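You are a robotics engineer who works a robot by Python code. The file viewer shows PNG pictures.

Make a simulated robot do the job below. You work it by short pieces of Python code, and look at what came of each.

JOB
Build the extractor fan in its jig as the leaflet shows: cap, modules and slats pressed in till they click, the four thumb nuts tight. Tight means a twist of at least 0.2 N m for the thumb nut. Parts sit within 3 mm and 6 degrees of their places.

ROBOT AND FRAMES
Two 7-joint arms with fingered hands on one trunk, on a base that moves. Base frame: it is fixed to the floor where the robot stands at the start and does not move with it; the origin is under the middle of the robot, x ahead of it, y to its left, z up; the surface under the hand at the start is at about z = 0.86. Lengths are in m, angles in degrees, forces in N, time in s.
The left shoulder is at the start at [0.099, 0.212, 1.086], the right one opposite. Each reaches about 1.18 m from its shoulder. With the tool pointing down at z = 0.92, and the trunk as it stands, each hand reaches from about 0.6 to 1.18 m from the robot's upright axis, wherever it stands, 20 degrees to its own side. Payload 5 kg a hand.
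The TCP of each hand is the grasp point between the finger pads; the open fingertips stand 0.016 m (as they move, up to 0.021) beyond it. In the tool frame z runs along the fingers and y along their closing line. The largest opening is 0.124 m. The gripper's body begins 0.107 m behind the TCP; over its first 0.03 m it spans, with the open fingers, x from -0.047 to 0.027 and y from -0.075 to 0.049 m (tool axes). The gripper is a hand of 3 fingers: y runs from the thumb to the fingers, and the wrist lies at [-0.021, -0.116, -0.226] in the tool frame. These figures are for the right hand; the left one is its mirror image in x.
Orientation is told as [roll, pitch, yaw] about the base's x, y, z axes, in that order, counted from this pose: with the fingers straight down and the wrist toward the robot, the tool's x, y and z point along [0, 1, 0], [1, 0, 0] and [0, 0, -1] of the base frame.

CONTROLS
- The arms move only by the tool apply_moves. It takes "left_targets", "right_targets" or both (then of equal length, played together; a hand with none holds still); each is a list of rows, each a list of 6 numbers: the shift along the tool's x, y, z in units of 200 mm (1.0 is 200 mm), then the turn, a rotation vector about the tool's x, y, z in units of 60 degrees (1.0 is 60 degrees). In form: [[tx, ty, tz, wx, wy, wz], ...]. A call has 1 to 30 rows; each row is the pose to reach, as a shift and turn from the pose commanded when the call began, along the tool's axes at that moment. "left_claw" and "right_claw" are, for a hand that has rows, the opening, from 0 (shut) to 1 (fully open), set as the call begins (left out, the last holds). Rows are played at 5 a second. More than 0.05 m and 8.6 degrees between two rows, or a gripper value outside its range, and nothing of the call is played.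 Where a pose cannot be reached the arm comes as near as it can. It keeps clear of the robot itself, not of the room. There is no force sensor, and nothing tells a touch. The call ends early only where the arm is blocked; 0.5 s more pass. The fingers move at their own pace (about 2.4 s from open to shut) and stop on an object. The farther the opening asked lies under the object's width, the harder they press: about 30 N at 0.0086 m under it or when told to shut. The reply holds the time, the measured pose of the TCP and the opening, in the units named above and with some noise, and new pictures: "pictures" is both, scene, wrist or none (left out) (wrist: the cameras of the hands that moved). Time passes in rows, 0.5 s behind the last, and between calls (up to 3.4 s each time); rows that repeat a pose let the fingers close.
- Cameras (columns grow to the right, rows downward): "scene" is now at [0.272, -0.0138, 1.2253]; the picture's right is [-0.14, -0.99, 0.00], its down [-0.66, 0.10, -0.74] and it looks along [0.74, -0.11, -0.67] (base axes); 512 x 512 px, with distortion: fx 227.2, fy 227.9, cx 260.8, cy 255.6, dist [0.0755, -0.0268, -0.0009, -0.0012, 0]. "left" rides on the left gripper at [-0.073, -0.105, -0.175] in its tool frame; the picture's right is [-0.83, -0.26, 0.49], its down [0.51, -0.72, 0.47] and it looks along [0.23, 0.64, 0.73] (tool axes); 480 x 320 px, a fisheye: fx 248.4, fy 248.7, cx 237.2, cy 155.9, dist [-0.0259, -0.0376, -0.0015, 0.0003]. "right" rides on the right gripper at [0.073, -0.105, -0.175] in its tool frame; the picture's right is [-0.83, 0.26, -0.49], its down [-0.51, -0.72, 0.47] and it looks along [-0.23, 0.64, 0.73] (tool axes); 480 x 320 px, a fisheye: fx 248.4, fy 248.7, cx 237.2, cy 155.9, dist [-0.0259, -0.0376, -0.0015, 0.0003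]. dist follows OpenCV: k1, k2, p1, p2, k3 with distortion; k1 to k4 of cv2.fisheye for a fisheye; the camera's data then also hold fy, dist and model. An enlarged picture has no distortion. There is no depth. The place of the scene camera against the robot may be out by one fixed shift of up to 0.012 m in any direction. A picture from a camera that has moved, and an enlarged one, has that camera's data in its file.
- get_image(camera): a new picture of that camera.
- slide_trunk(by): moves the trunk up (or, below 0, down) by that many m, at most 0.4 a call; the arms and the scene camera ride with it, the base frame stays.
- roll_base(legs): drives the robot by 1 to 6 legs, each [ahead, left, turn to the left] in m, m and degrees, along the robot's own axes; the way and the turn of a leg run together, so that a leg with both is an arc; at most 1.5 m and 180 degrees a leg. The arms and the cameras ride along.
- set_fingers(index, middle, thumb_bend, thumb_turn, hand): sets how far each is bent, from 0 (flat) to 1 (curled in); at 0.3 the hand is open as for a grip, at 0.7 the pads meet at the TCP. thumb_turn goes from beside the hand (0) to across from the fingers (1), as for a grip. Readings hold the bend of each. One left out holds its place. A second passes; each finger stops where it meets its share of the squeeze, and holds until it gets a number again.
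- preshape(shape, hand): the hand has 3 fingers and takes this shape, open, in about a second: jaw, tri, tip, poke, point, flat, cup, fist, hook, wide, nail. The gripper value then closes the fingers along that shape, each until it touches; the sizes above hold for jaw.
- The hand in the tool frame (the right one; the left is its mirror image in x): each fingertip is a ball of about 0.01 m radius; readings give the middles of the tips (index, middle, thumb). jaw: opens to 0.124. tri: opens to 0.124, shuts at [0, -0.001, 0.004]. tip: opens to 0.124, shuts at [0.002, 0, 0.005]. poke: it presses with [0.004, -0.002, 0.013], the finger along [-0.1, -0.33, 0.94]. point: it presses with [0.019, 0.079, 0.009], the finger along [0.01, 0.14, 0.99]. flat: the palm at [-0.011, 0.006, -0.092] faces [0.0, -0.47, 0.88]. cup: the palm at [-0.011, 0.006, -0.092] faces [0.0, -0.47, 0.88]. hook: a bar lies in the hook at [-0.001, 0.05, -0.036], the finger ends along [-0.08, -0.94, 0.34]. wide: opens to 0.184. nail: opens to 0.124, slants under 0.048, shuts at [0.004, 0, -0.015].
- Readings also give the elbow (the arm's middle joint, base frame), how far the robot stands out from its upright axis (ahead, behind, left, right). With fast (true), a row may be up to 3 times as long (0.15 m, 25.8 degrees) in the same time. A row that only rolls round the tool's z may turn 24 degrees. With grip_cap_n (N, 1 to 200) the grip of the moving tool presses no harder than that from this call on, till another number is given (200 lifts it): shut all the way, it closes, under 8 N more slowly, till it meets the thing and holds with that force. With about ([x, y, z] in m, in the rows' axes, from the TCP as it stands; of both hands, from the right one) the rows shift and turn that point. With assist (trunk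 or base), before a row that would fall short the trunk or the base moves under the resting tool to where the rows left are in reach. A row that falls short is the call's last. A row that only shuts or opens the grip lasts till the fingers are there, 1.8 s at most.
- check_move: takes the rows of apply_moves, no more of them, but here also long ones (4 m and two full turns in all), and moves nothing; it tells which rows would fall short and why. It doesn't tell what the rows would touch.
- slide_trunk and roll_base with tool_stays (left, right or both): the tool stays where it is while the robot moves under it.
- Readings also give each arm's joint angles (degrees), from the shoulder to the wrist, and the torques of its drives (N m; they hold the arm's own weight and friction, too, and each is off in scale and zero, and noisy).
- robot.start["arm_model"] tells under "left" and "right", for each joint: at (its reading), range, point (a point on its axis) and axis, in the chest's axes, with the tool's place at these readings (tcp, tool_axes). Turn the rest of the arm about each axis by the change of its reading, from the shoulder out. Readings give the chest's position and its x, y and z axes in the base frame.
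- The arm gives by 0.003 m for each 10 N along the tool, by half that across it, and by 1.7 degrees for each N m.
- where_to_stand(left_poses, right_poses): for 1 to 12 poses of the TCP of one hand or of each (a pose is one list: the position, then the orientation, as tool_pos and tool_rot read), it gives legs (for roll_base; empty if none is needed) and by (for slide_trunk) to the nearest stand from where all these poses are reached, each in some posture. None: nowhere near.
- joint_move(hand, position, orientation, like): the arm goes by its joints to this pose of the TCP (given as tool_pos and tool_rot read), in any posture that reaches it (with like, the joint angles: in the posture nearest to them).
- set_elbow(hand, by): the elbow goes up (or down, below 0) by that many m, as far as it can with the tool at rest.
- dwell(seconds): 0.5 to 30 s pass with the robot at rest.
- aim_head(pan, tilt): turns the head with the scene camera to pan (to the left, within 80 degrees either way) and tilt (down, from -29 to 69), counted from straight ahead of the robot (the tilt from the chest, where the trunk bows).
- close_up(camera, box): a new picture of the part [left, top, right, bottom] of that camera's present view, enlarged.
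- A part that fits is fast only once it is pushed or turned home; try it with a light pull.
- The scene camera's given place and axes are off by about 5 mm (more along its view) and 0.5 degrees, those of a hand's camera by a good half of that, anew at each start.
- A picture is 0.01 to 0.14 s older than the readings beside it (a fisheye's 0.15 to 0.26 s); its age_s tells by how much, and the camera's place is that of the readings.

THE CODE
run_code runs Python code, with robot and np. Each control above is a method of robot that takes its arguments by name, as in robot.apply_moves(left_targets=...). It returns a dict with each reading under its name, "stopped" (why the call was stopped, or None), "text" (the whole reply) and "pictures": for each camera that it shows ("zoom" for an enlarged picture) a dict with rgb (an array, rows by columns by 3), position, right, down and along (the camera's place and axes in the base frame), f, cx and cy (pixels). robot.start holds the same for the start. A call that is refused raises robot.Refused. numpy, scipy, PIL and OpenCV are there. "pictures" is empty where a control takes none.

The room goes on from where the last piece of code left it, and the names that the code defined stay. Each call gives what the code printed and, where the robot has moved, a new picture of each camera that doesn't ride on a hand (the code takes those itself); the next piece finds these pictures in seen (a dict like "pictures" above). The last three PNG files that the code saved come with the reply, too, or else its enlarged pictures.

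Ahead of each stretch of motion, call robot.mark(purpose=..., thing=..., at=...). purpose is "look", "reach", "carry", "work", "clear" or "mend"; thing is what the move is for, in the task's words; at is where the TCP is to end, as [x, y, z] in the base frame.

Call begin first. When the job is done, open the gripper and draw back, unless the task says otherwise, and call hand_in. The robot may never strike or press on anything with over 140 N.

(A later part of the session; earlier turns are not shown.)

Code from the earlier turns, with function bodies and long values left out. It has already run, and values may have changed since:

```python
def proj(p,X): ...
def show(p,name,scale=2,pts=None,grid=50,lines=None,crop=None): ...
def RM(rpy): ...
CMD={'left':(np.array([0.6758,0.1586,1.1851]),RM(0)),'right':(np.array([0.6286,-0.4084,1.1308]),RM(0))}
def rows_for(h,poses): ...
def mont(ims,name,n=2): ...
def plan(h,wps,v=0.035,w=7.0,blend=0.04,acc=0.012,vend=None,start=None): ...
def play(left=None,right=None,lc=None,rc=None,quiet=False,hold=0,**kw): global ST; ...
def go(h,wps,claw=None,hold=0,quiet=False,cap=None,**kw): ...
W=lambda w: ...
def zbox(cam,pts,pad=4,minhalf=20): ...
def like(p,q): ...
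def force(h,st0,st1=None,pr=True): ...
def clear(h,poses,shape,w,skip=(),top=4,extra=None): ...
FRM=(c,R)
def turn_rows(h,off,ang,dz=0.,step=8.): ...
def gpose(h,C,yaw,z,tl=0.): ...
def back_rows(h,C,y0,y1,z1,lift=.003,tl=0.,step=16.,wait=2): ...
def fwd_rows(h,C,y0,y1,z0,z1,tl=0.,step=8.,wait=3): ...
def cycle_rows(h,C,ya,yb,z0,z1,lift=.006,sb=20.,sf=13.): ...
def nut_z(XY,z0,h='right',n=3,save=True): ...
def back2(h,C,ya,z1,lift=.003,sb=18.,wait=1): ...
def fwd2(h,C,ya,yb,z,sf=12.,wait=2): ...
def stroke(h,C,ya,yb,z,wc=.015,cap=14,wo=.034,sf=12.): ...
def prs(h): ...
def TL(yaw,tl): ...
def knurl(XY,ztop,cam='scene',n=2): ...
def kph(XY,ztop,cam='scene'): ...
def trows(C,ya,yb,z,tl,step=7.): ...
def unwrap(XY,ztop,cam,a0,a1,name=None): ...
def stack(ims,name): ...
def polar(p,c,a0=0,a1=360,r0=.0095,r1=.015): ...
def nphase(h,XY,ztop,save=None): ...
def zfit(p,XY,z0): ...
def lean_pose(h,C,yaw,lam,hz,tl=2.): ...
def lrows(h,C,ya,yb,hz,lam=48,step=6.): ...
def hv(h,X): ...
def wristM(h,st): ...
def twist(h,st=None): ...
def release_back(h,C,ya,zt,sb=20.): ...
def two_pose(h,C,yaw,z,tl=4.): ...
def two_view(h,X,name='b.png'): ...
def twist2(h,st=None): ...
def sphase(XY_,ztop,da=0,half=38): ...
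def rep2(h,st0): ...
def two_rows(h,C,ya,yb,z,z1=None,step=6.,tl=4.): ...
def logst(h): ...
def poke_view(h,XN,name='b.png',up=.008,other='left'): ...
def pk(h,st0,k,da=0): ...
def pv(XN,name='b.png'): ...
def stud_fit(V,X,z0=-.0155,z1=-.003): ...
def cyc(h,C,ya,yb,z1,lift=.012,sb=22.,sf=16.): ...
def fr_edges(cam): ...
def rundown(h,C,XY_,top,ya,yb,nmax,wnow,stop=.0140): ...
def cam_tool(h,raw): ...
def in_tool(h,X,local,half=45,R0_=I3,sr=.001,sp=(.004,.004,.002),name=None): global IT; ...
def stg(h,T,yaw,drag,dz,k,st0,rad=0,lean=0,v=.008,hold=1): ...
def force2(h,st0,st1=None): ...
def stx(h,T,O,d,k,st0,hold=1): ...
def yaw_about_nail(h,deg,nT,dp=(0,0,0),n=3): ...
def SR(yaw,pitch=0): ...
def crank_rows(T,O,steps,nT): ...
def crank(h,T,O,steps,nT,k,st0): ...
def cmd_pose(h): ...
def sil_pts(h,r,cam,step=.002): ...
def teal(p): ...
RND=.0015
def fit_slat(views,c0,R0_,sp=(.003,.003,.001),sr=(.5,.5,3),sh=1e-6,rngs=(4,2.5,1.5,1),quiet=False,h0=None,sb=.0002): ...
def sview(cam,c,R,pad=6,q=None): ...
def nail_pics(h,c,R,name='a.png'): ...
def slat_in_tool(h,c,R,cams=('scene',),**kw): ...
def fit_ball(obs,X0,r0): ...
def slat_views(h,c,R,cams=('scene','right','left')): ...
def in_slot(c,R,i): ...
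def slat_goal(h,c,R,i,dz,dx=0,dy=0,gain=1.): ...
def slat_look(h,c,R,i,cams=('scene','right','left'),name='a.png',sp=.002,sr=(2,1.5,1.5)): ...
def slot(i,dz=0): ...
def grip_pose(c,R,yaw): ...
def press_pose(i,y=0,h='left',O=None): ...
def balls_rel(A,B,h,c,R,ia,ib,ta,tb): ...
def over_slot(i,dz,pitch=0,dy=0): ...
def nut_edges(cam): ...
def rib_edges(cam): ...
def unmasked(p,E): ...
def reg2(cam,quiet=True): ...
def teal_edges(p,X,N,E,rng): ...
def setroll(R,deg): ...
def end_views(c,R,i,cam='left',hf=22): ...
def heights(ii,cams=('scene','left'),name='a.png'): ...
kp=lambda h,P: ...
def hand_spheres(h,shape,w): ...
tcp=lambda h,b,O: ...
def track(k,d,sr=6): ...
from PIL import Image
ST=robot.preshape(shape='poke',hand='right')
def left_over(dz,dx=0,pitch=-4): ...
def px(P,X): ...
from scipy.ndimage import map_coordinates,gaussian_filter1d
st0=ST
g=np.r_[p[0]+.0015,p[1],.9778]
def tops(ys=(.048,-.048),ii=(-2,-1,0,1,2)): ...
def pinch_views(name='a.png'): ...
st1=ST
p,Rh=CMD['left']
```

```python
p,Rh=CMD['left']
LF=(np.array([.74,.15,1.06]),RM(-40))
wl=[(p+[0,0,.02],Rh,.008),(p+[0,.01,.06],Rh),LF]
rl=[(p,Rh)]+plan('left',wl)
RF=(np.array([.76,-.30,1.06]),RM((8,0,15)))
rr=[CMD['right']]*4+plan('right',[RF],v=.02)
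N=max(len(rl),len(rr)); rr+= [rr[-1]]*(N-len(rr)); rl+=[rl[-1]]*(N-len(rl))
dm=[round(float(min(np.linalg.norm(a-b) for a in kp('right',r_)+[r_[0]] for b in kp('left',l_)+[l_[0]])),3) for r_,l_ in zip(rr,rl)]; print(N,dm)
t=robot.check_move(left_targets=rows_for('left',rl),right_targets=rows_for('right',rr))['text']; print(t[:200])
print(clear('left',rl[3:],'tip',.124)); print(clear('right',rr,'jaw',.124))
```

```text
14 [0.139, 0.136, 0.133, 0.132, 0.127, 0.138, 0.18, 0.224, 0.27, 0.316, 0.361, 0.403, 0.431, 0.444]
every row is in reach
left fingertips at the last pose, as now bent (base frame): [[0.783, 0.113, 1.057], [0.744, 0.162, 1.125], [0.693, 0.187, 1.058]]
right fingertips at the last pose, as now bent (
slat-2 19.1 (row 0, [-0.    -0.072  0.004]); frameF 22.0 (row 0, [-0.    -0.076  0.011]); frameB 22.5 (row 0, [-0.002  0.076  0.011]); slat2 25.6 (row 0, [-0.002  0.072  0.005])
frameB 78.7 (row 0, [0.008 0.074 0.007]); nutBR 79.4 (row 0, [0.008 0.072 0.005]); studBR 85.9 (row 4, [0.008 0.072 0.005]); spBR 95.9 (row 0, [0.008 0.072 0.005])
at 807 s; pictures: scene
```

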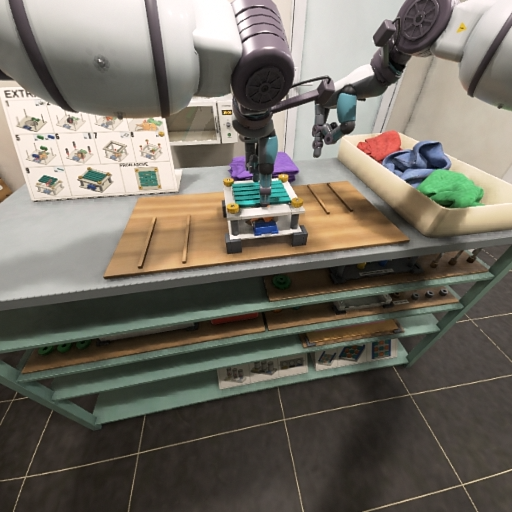

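```python
robot.mark(purpose='clear',thing='slats',at=[float(x) for x in LF[0]])
play(left=rl,right=rr,lc=1.0,grip_cap_n=200)
ST=robot.preshape(shape='jaw',hand='right'); logst('right')
print(ST['text'][:600])
tops((.048,0,-.048))
q=reg2('scene',False)
K=[FRM[0]+FRM[1]@np.array([a,b,z]) for a in(-.1,.1) for b in(-.1,.1) for z in(-.1,.03)]
mont([show(like(zbox('scene',K,pad=2),q),None,2,grid=0)],'a.png')
mont([show(zbox(cm,K,pad=2),None,1.6,grid=0) for cm in('left','right')],'b.png')
z=robot.close_up(camera='scene',box=[0,80,190,205])['pictures']['zoom']; Image.fromarray(z['rgb']).resize((z['rgb'].shape[1]*2,z['rgb'].shape[0]*2),Image.LANCZOS).save('c.png')
```

```text
left pos [0.7377 0.1501 1.0599] rot [0.0, -0.2, -39.7] err mm [-2.3  0.1 -0.1] deg [-0.1 -0.2  0.3] w 0.114 tips [[-0.0009, 0.0713, 0.0026], [0.0125, -0.004, -0.0568], [-0.0002, -0.0734, 0.0014]]
   q [146.3, 53.9, -91.5, 108.4, 95.5, -64.5, 17.5] tq [33.5, -5.05, 13.95, -3.91, 0.05, 0.88, 0.71]
right pos [ 0.7602 -0.2998  1.059 ] rot [8.2, 0.2, 15.3] err mm [ 0.2  0.2 -1. ] deg [0.1 0.2 0.3] w 0.0002 tips [[0.004, 0.002, 0.0038], [-0.0124, -0.0046, -0.0564], [0.0083, -0.0046, -0.0502]]
   q [148.8, 65.6, -95.4, 104.7, -86.3, 65.9, -151.5] tq [28.62, -10.75, 16.52, -3.78, 0.0, -1.03, 0.29]
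t 815.8 stopped None chest [0.0822, -0.0002, 1.1017]
clock: 816.9
left_tool_pos: [0.7377, 0.1503, 1.0599]
left_tool_rot: [0.1, -0.1, -39.7]
left_width: 0.114
left_shape: nail
left_bend: [0.31, 0.93, 0.21, 0.97]
left_fingertips: [[-0.0009, 0.0713, 0.0026], [0.0125, -0.004, -0.0568], [-0.0002, -0.0734, 0.0014]]
left_joint angles: [146.3, 53.9, -91.6, 108.4, 95.5, -64.6, 17.6]
left_joint torques: [33.04, -5.24, 14.11, -3.15, -0.02, 0.94, 0.67]
left_elbow: [0.3886, 0.5756, 1.1967]
right_tool_pos: [0.7602, -0.2996, 1.0591]
right_tool_rot: [8.2, 0.2, 15.3]
right_width: 0.1128
right_shape: jaw
right_bend: [0.32, 0.36, 0.33, 0.98]
right_fingertips: [[0.
reg scene [-1.  -0.8  1.1] [-0.08  0.04  0.46] 214 140
y 0.048 [1.05 1.2  1.2  1.25 0.95]
y 0 [1.05 1.1  1.1  1.1  1.  ]
y -0.048 [1.05 1.   1.   0.95 1.1 ]
reg scene [-1.1 -0.8  1.1] [-0.08  0.04  0.47] 213 138
at 834 s; pictures: scene, a.png, b.png, c.png
```

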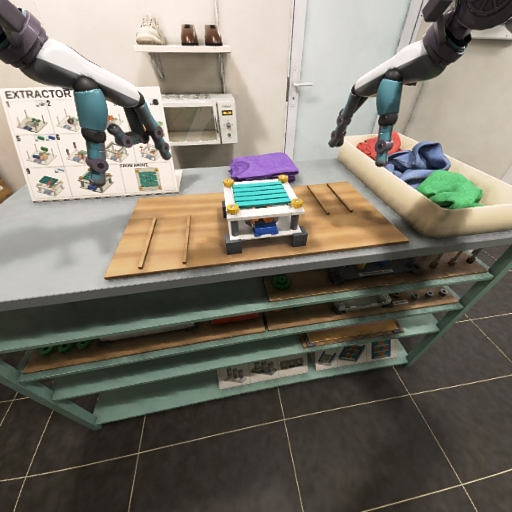

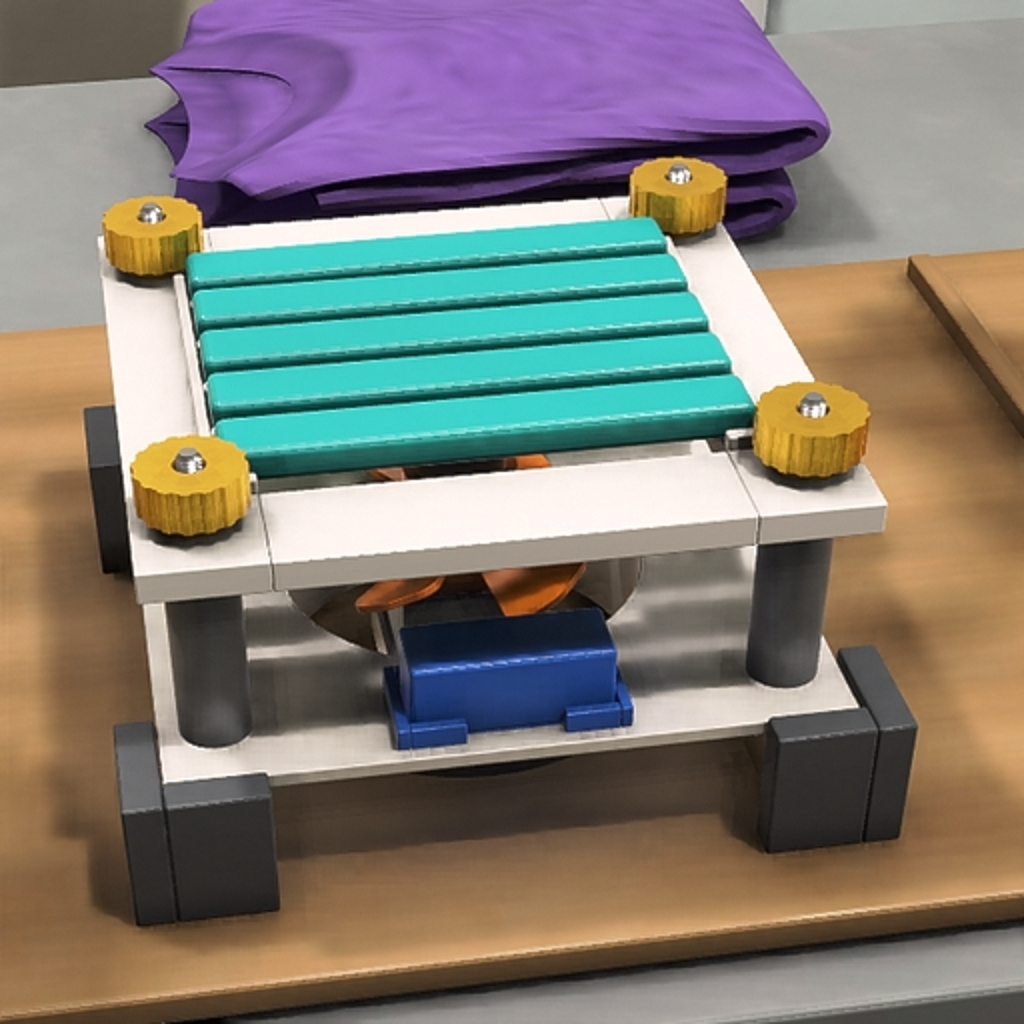

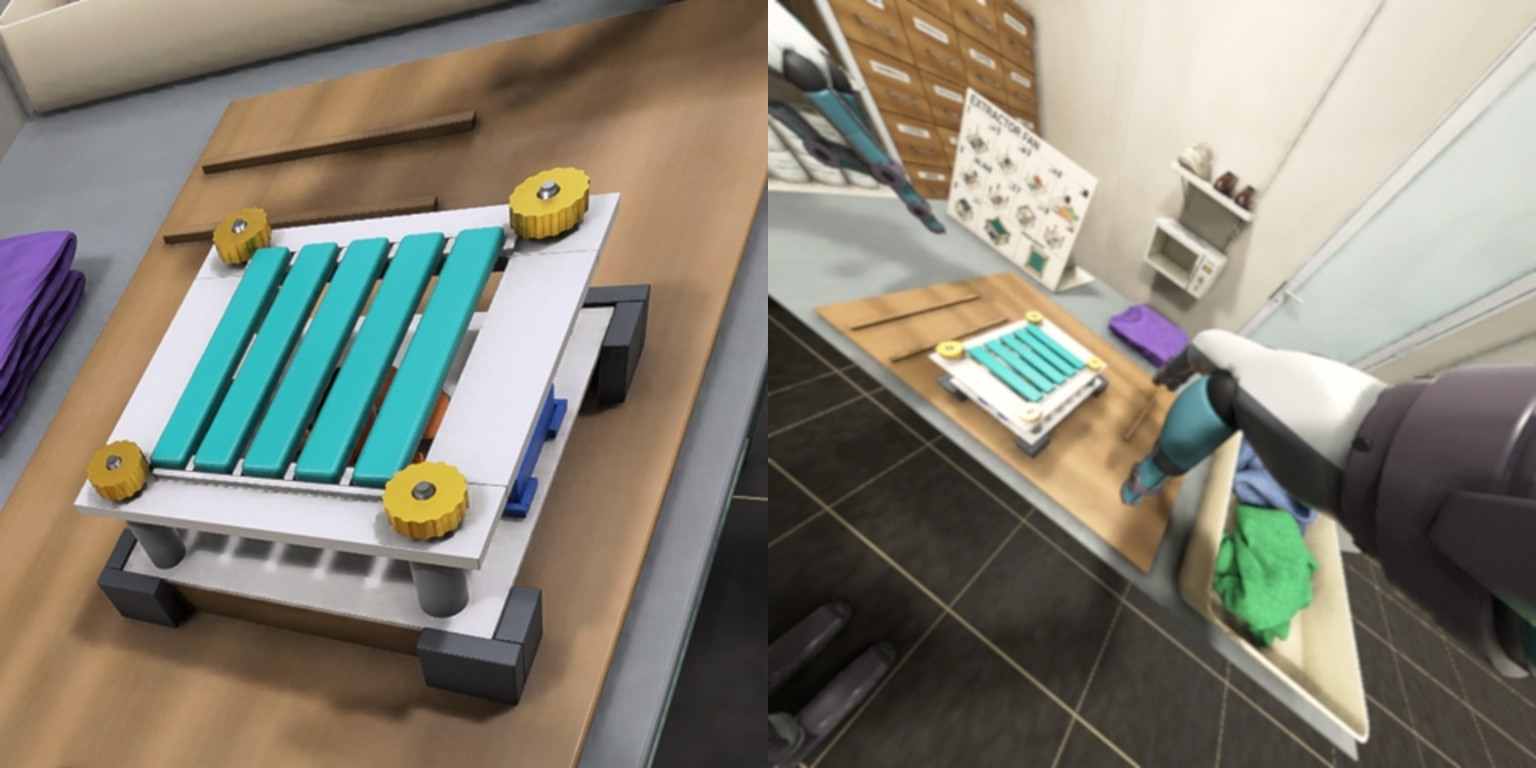

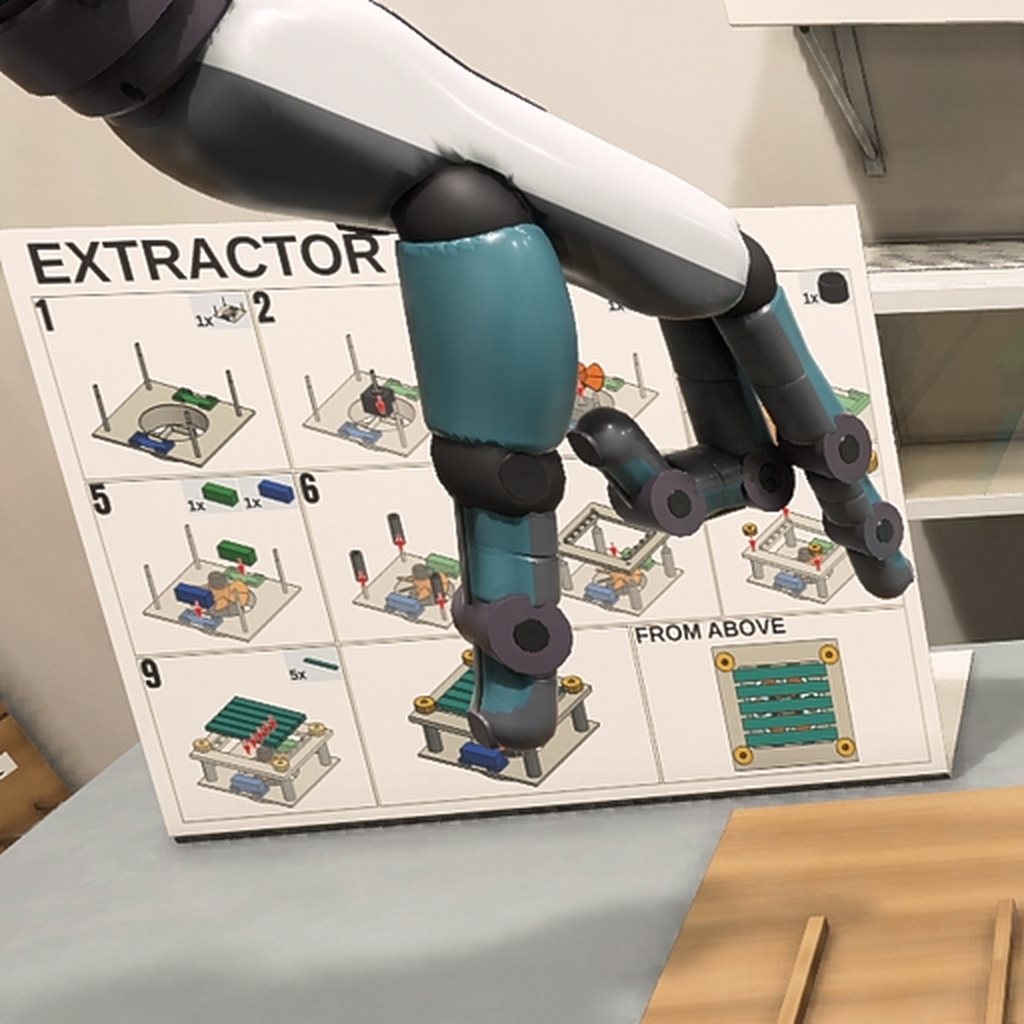

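```python
s0=robot.start['pictures']['scene']; s1=robot.get_image(camera='scene')['pictures']['scene']
print(np.round(s0['position'],3),np.round(s0['along'],3),np.round(s1['position'],3),np.round(s1['along'],3))
Image.fromarray(np.hstack([s0['rgb'],s1['rgb']])).resize((1800,900),Image.LANCZOS).save('a.png')
```

```text
[ 0.272 -0.014  1.225] [ 0.736 -0.108 -0.669] [ 0.271 -0.013  1.229] [ 0.736 -0.106 -0.669]
at 836 s; pictures: a.png
```

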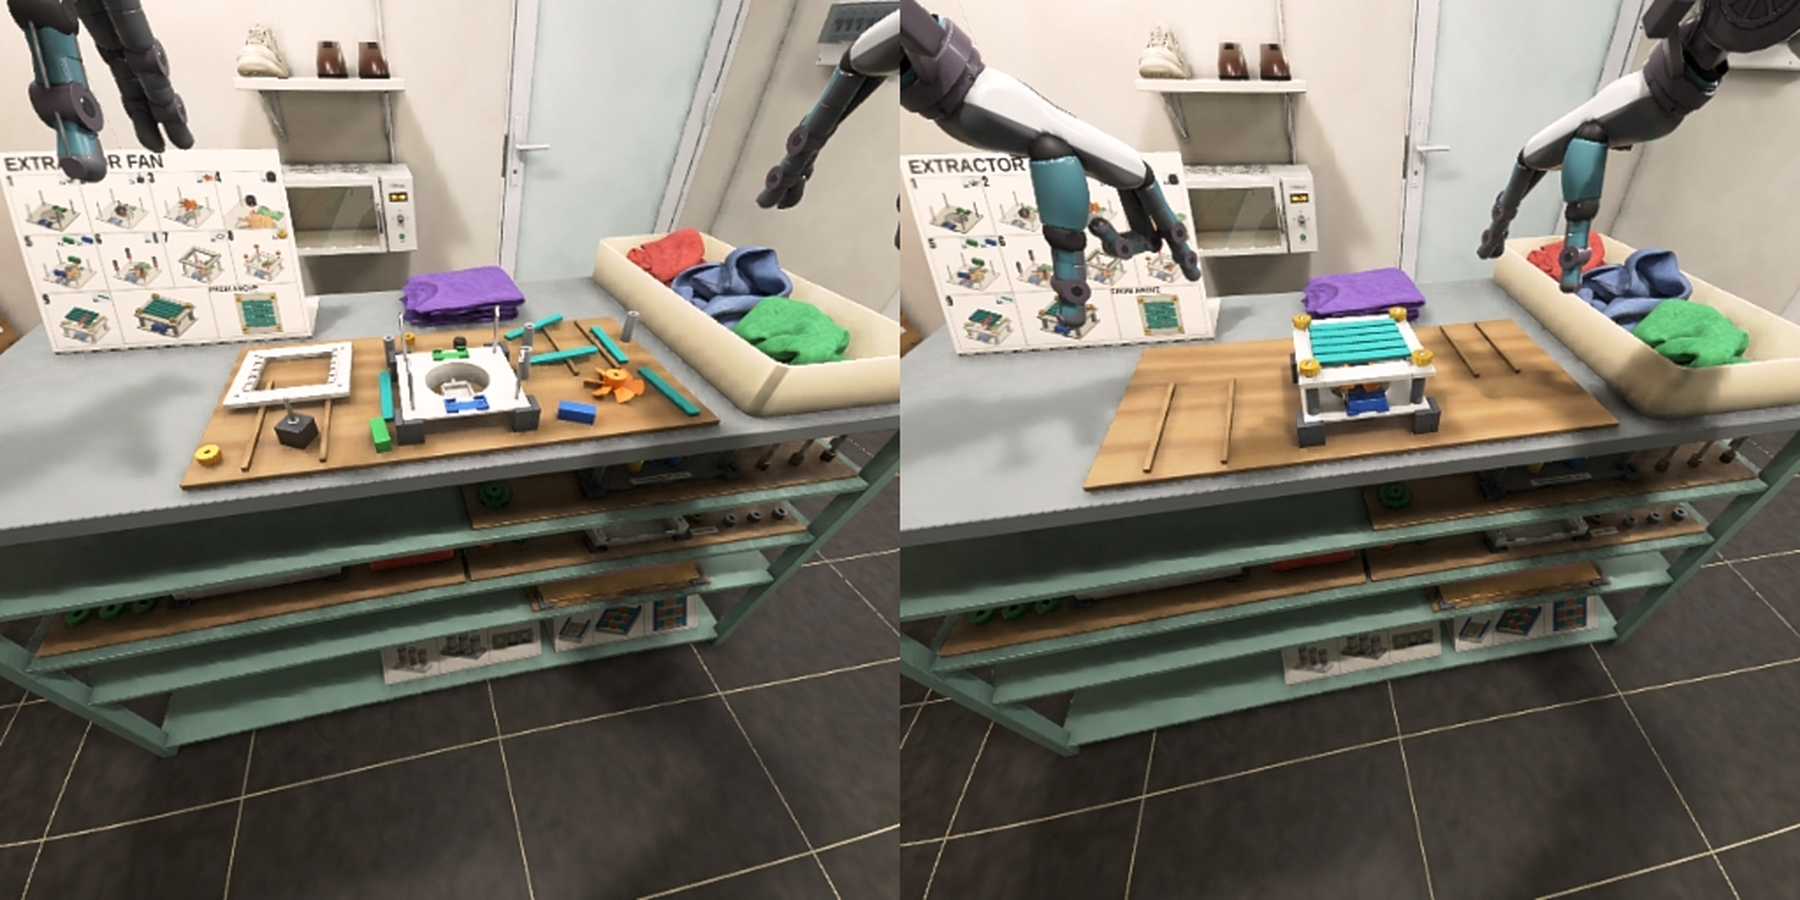

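Request:
hand_in()

```text
Handed in.
```

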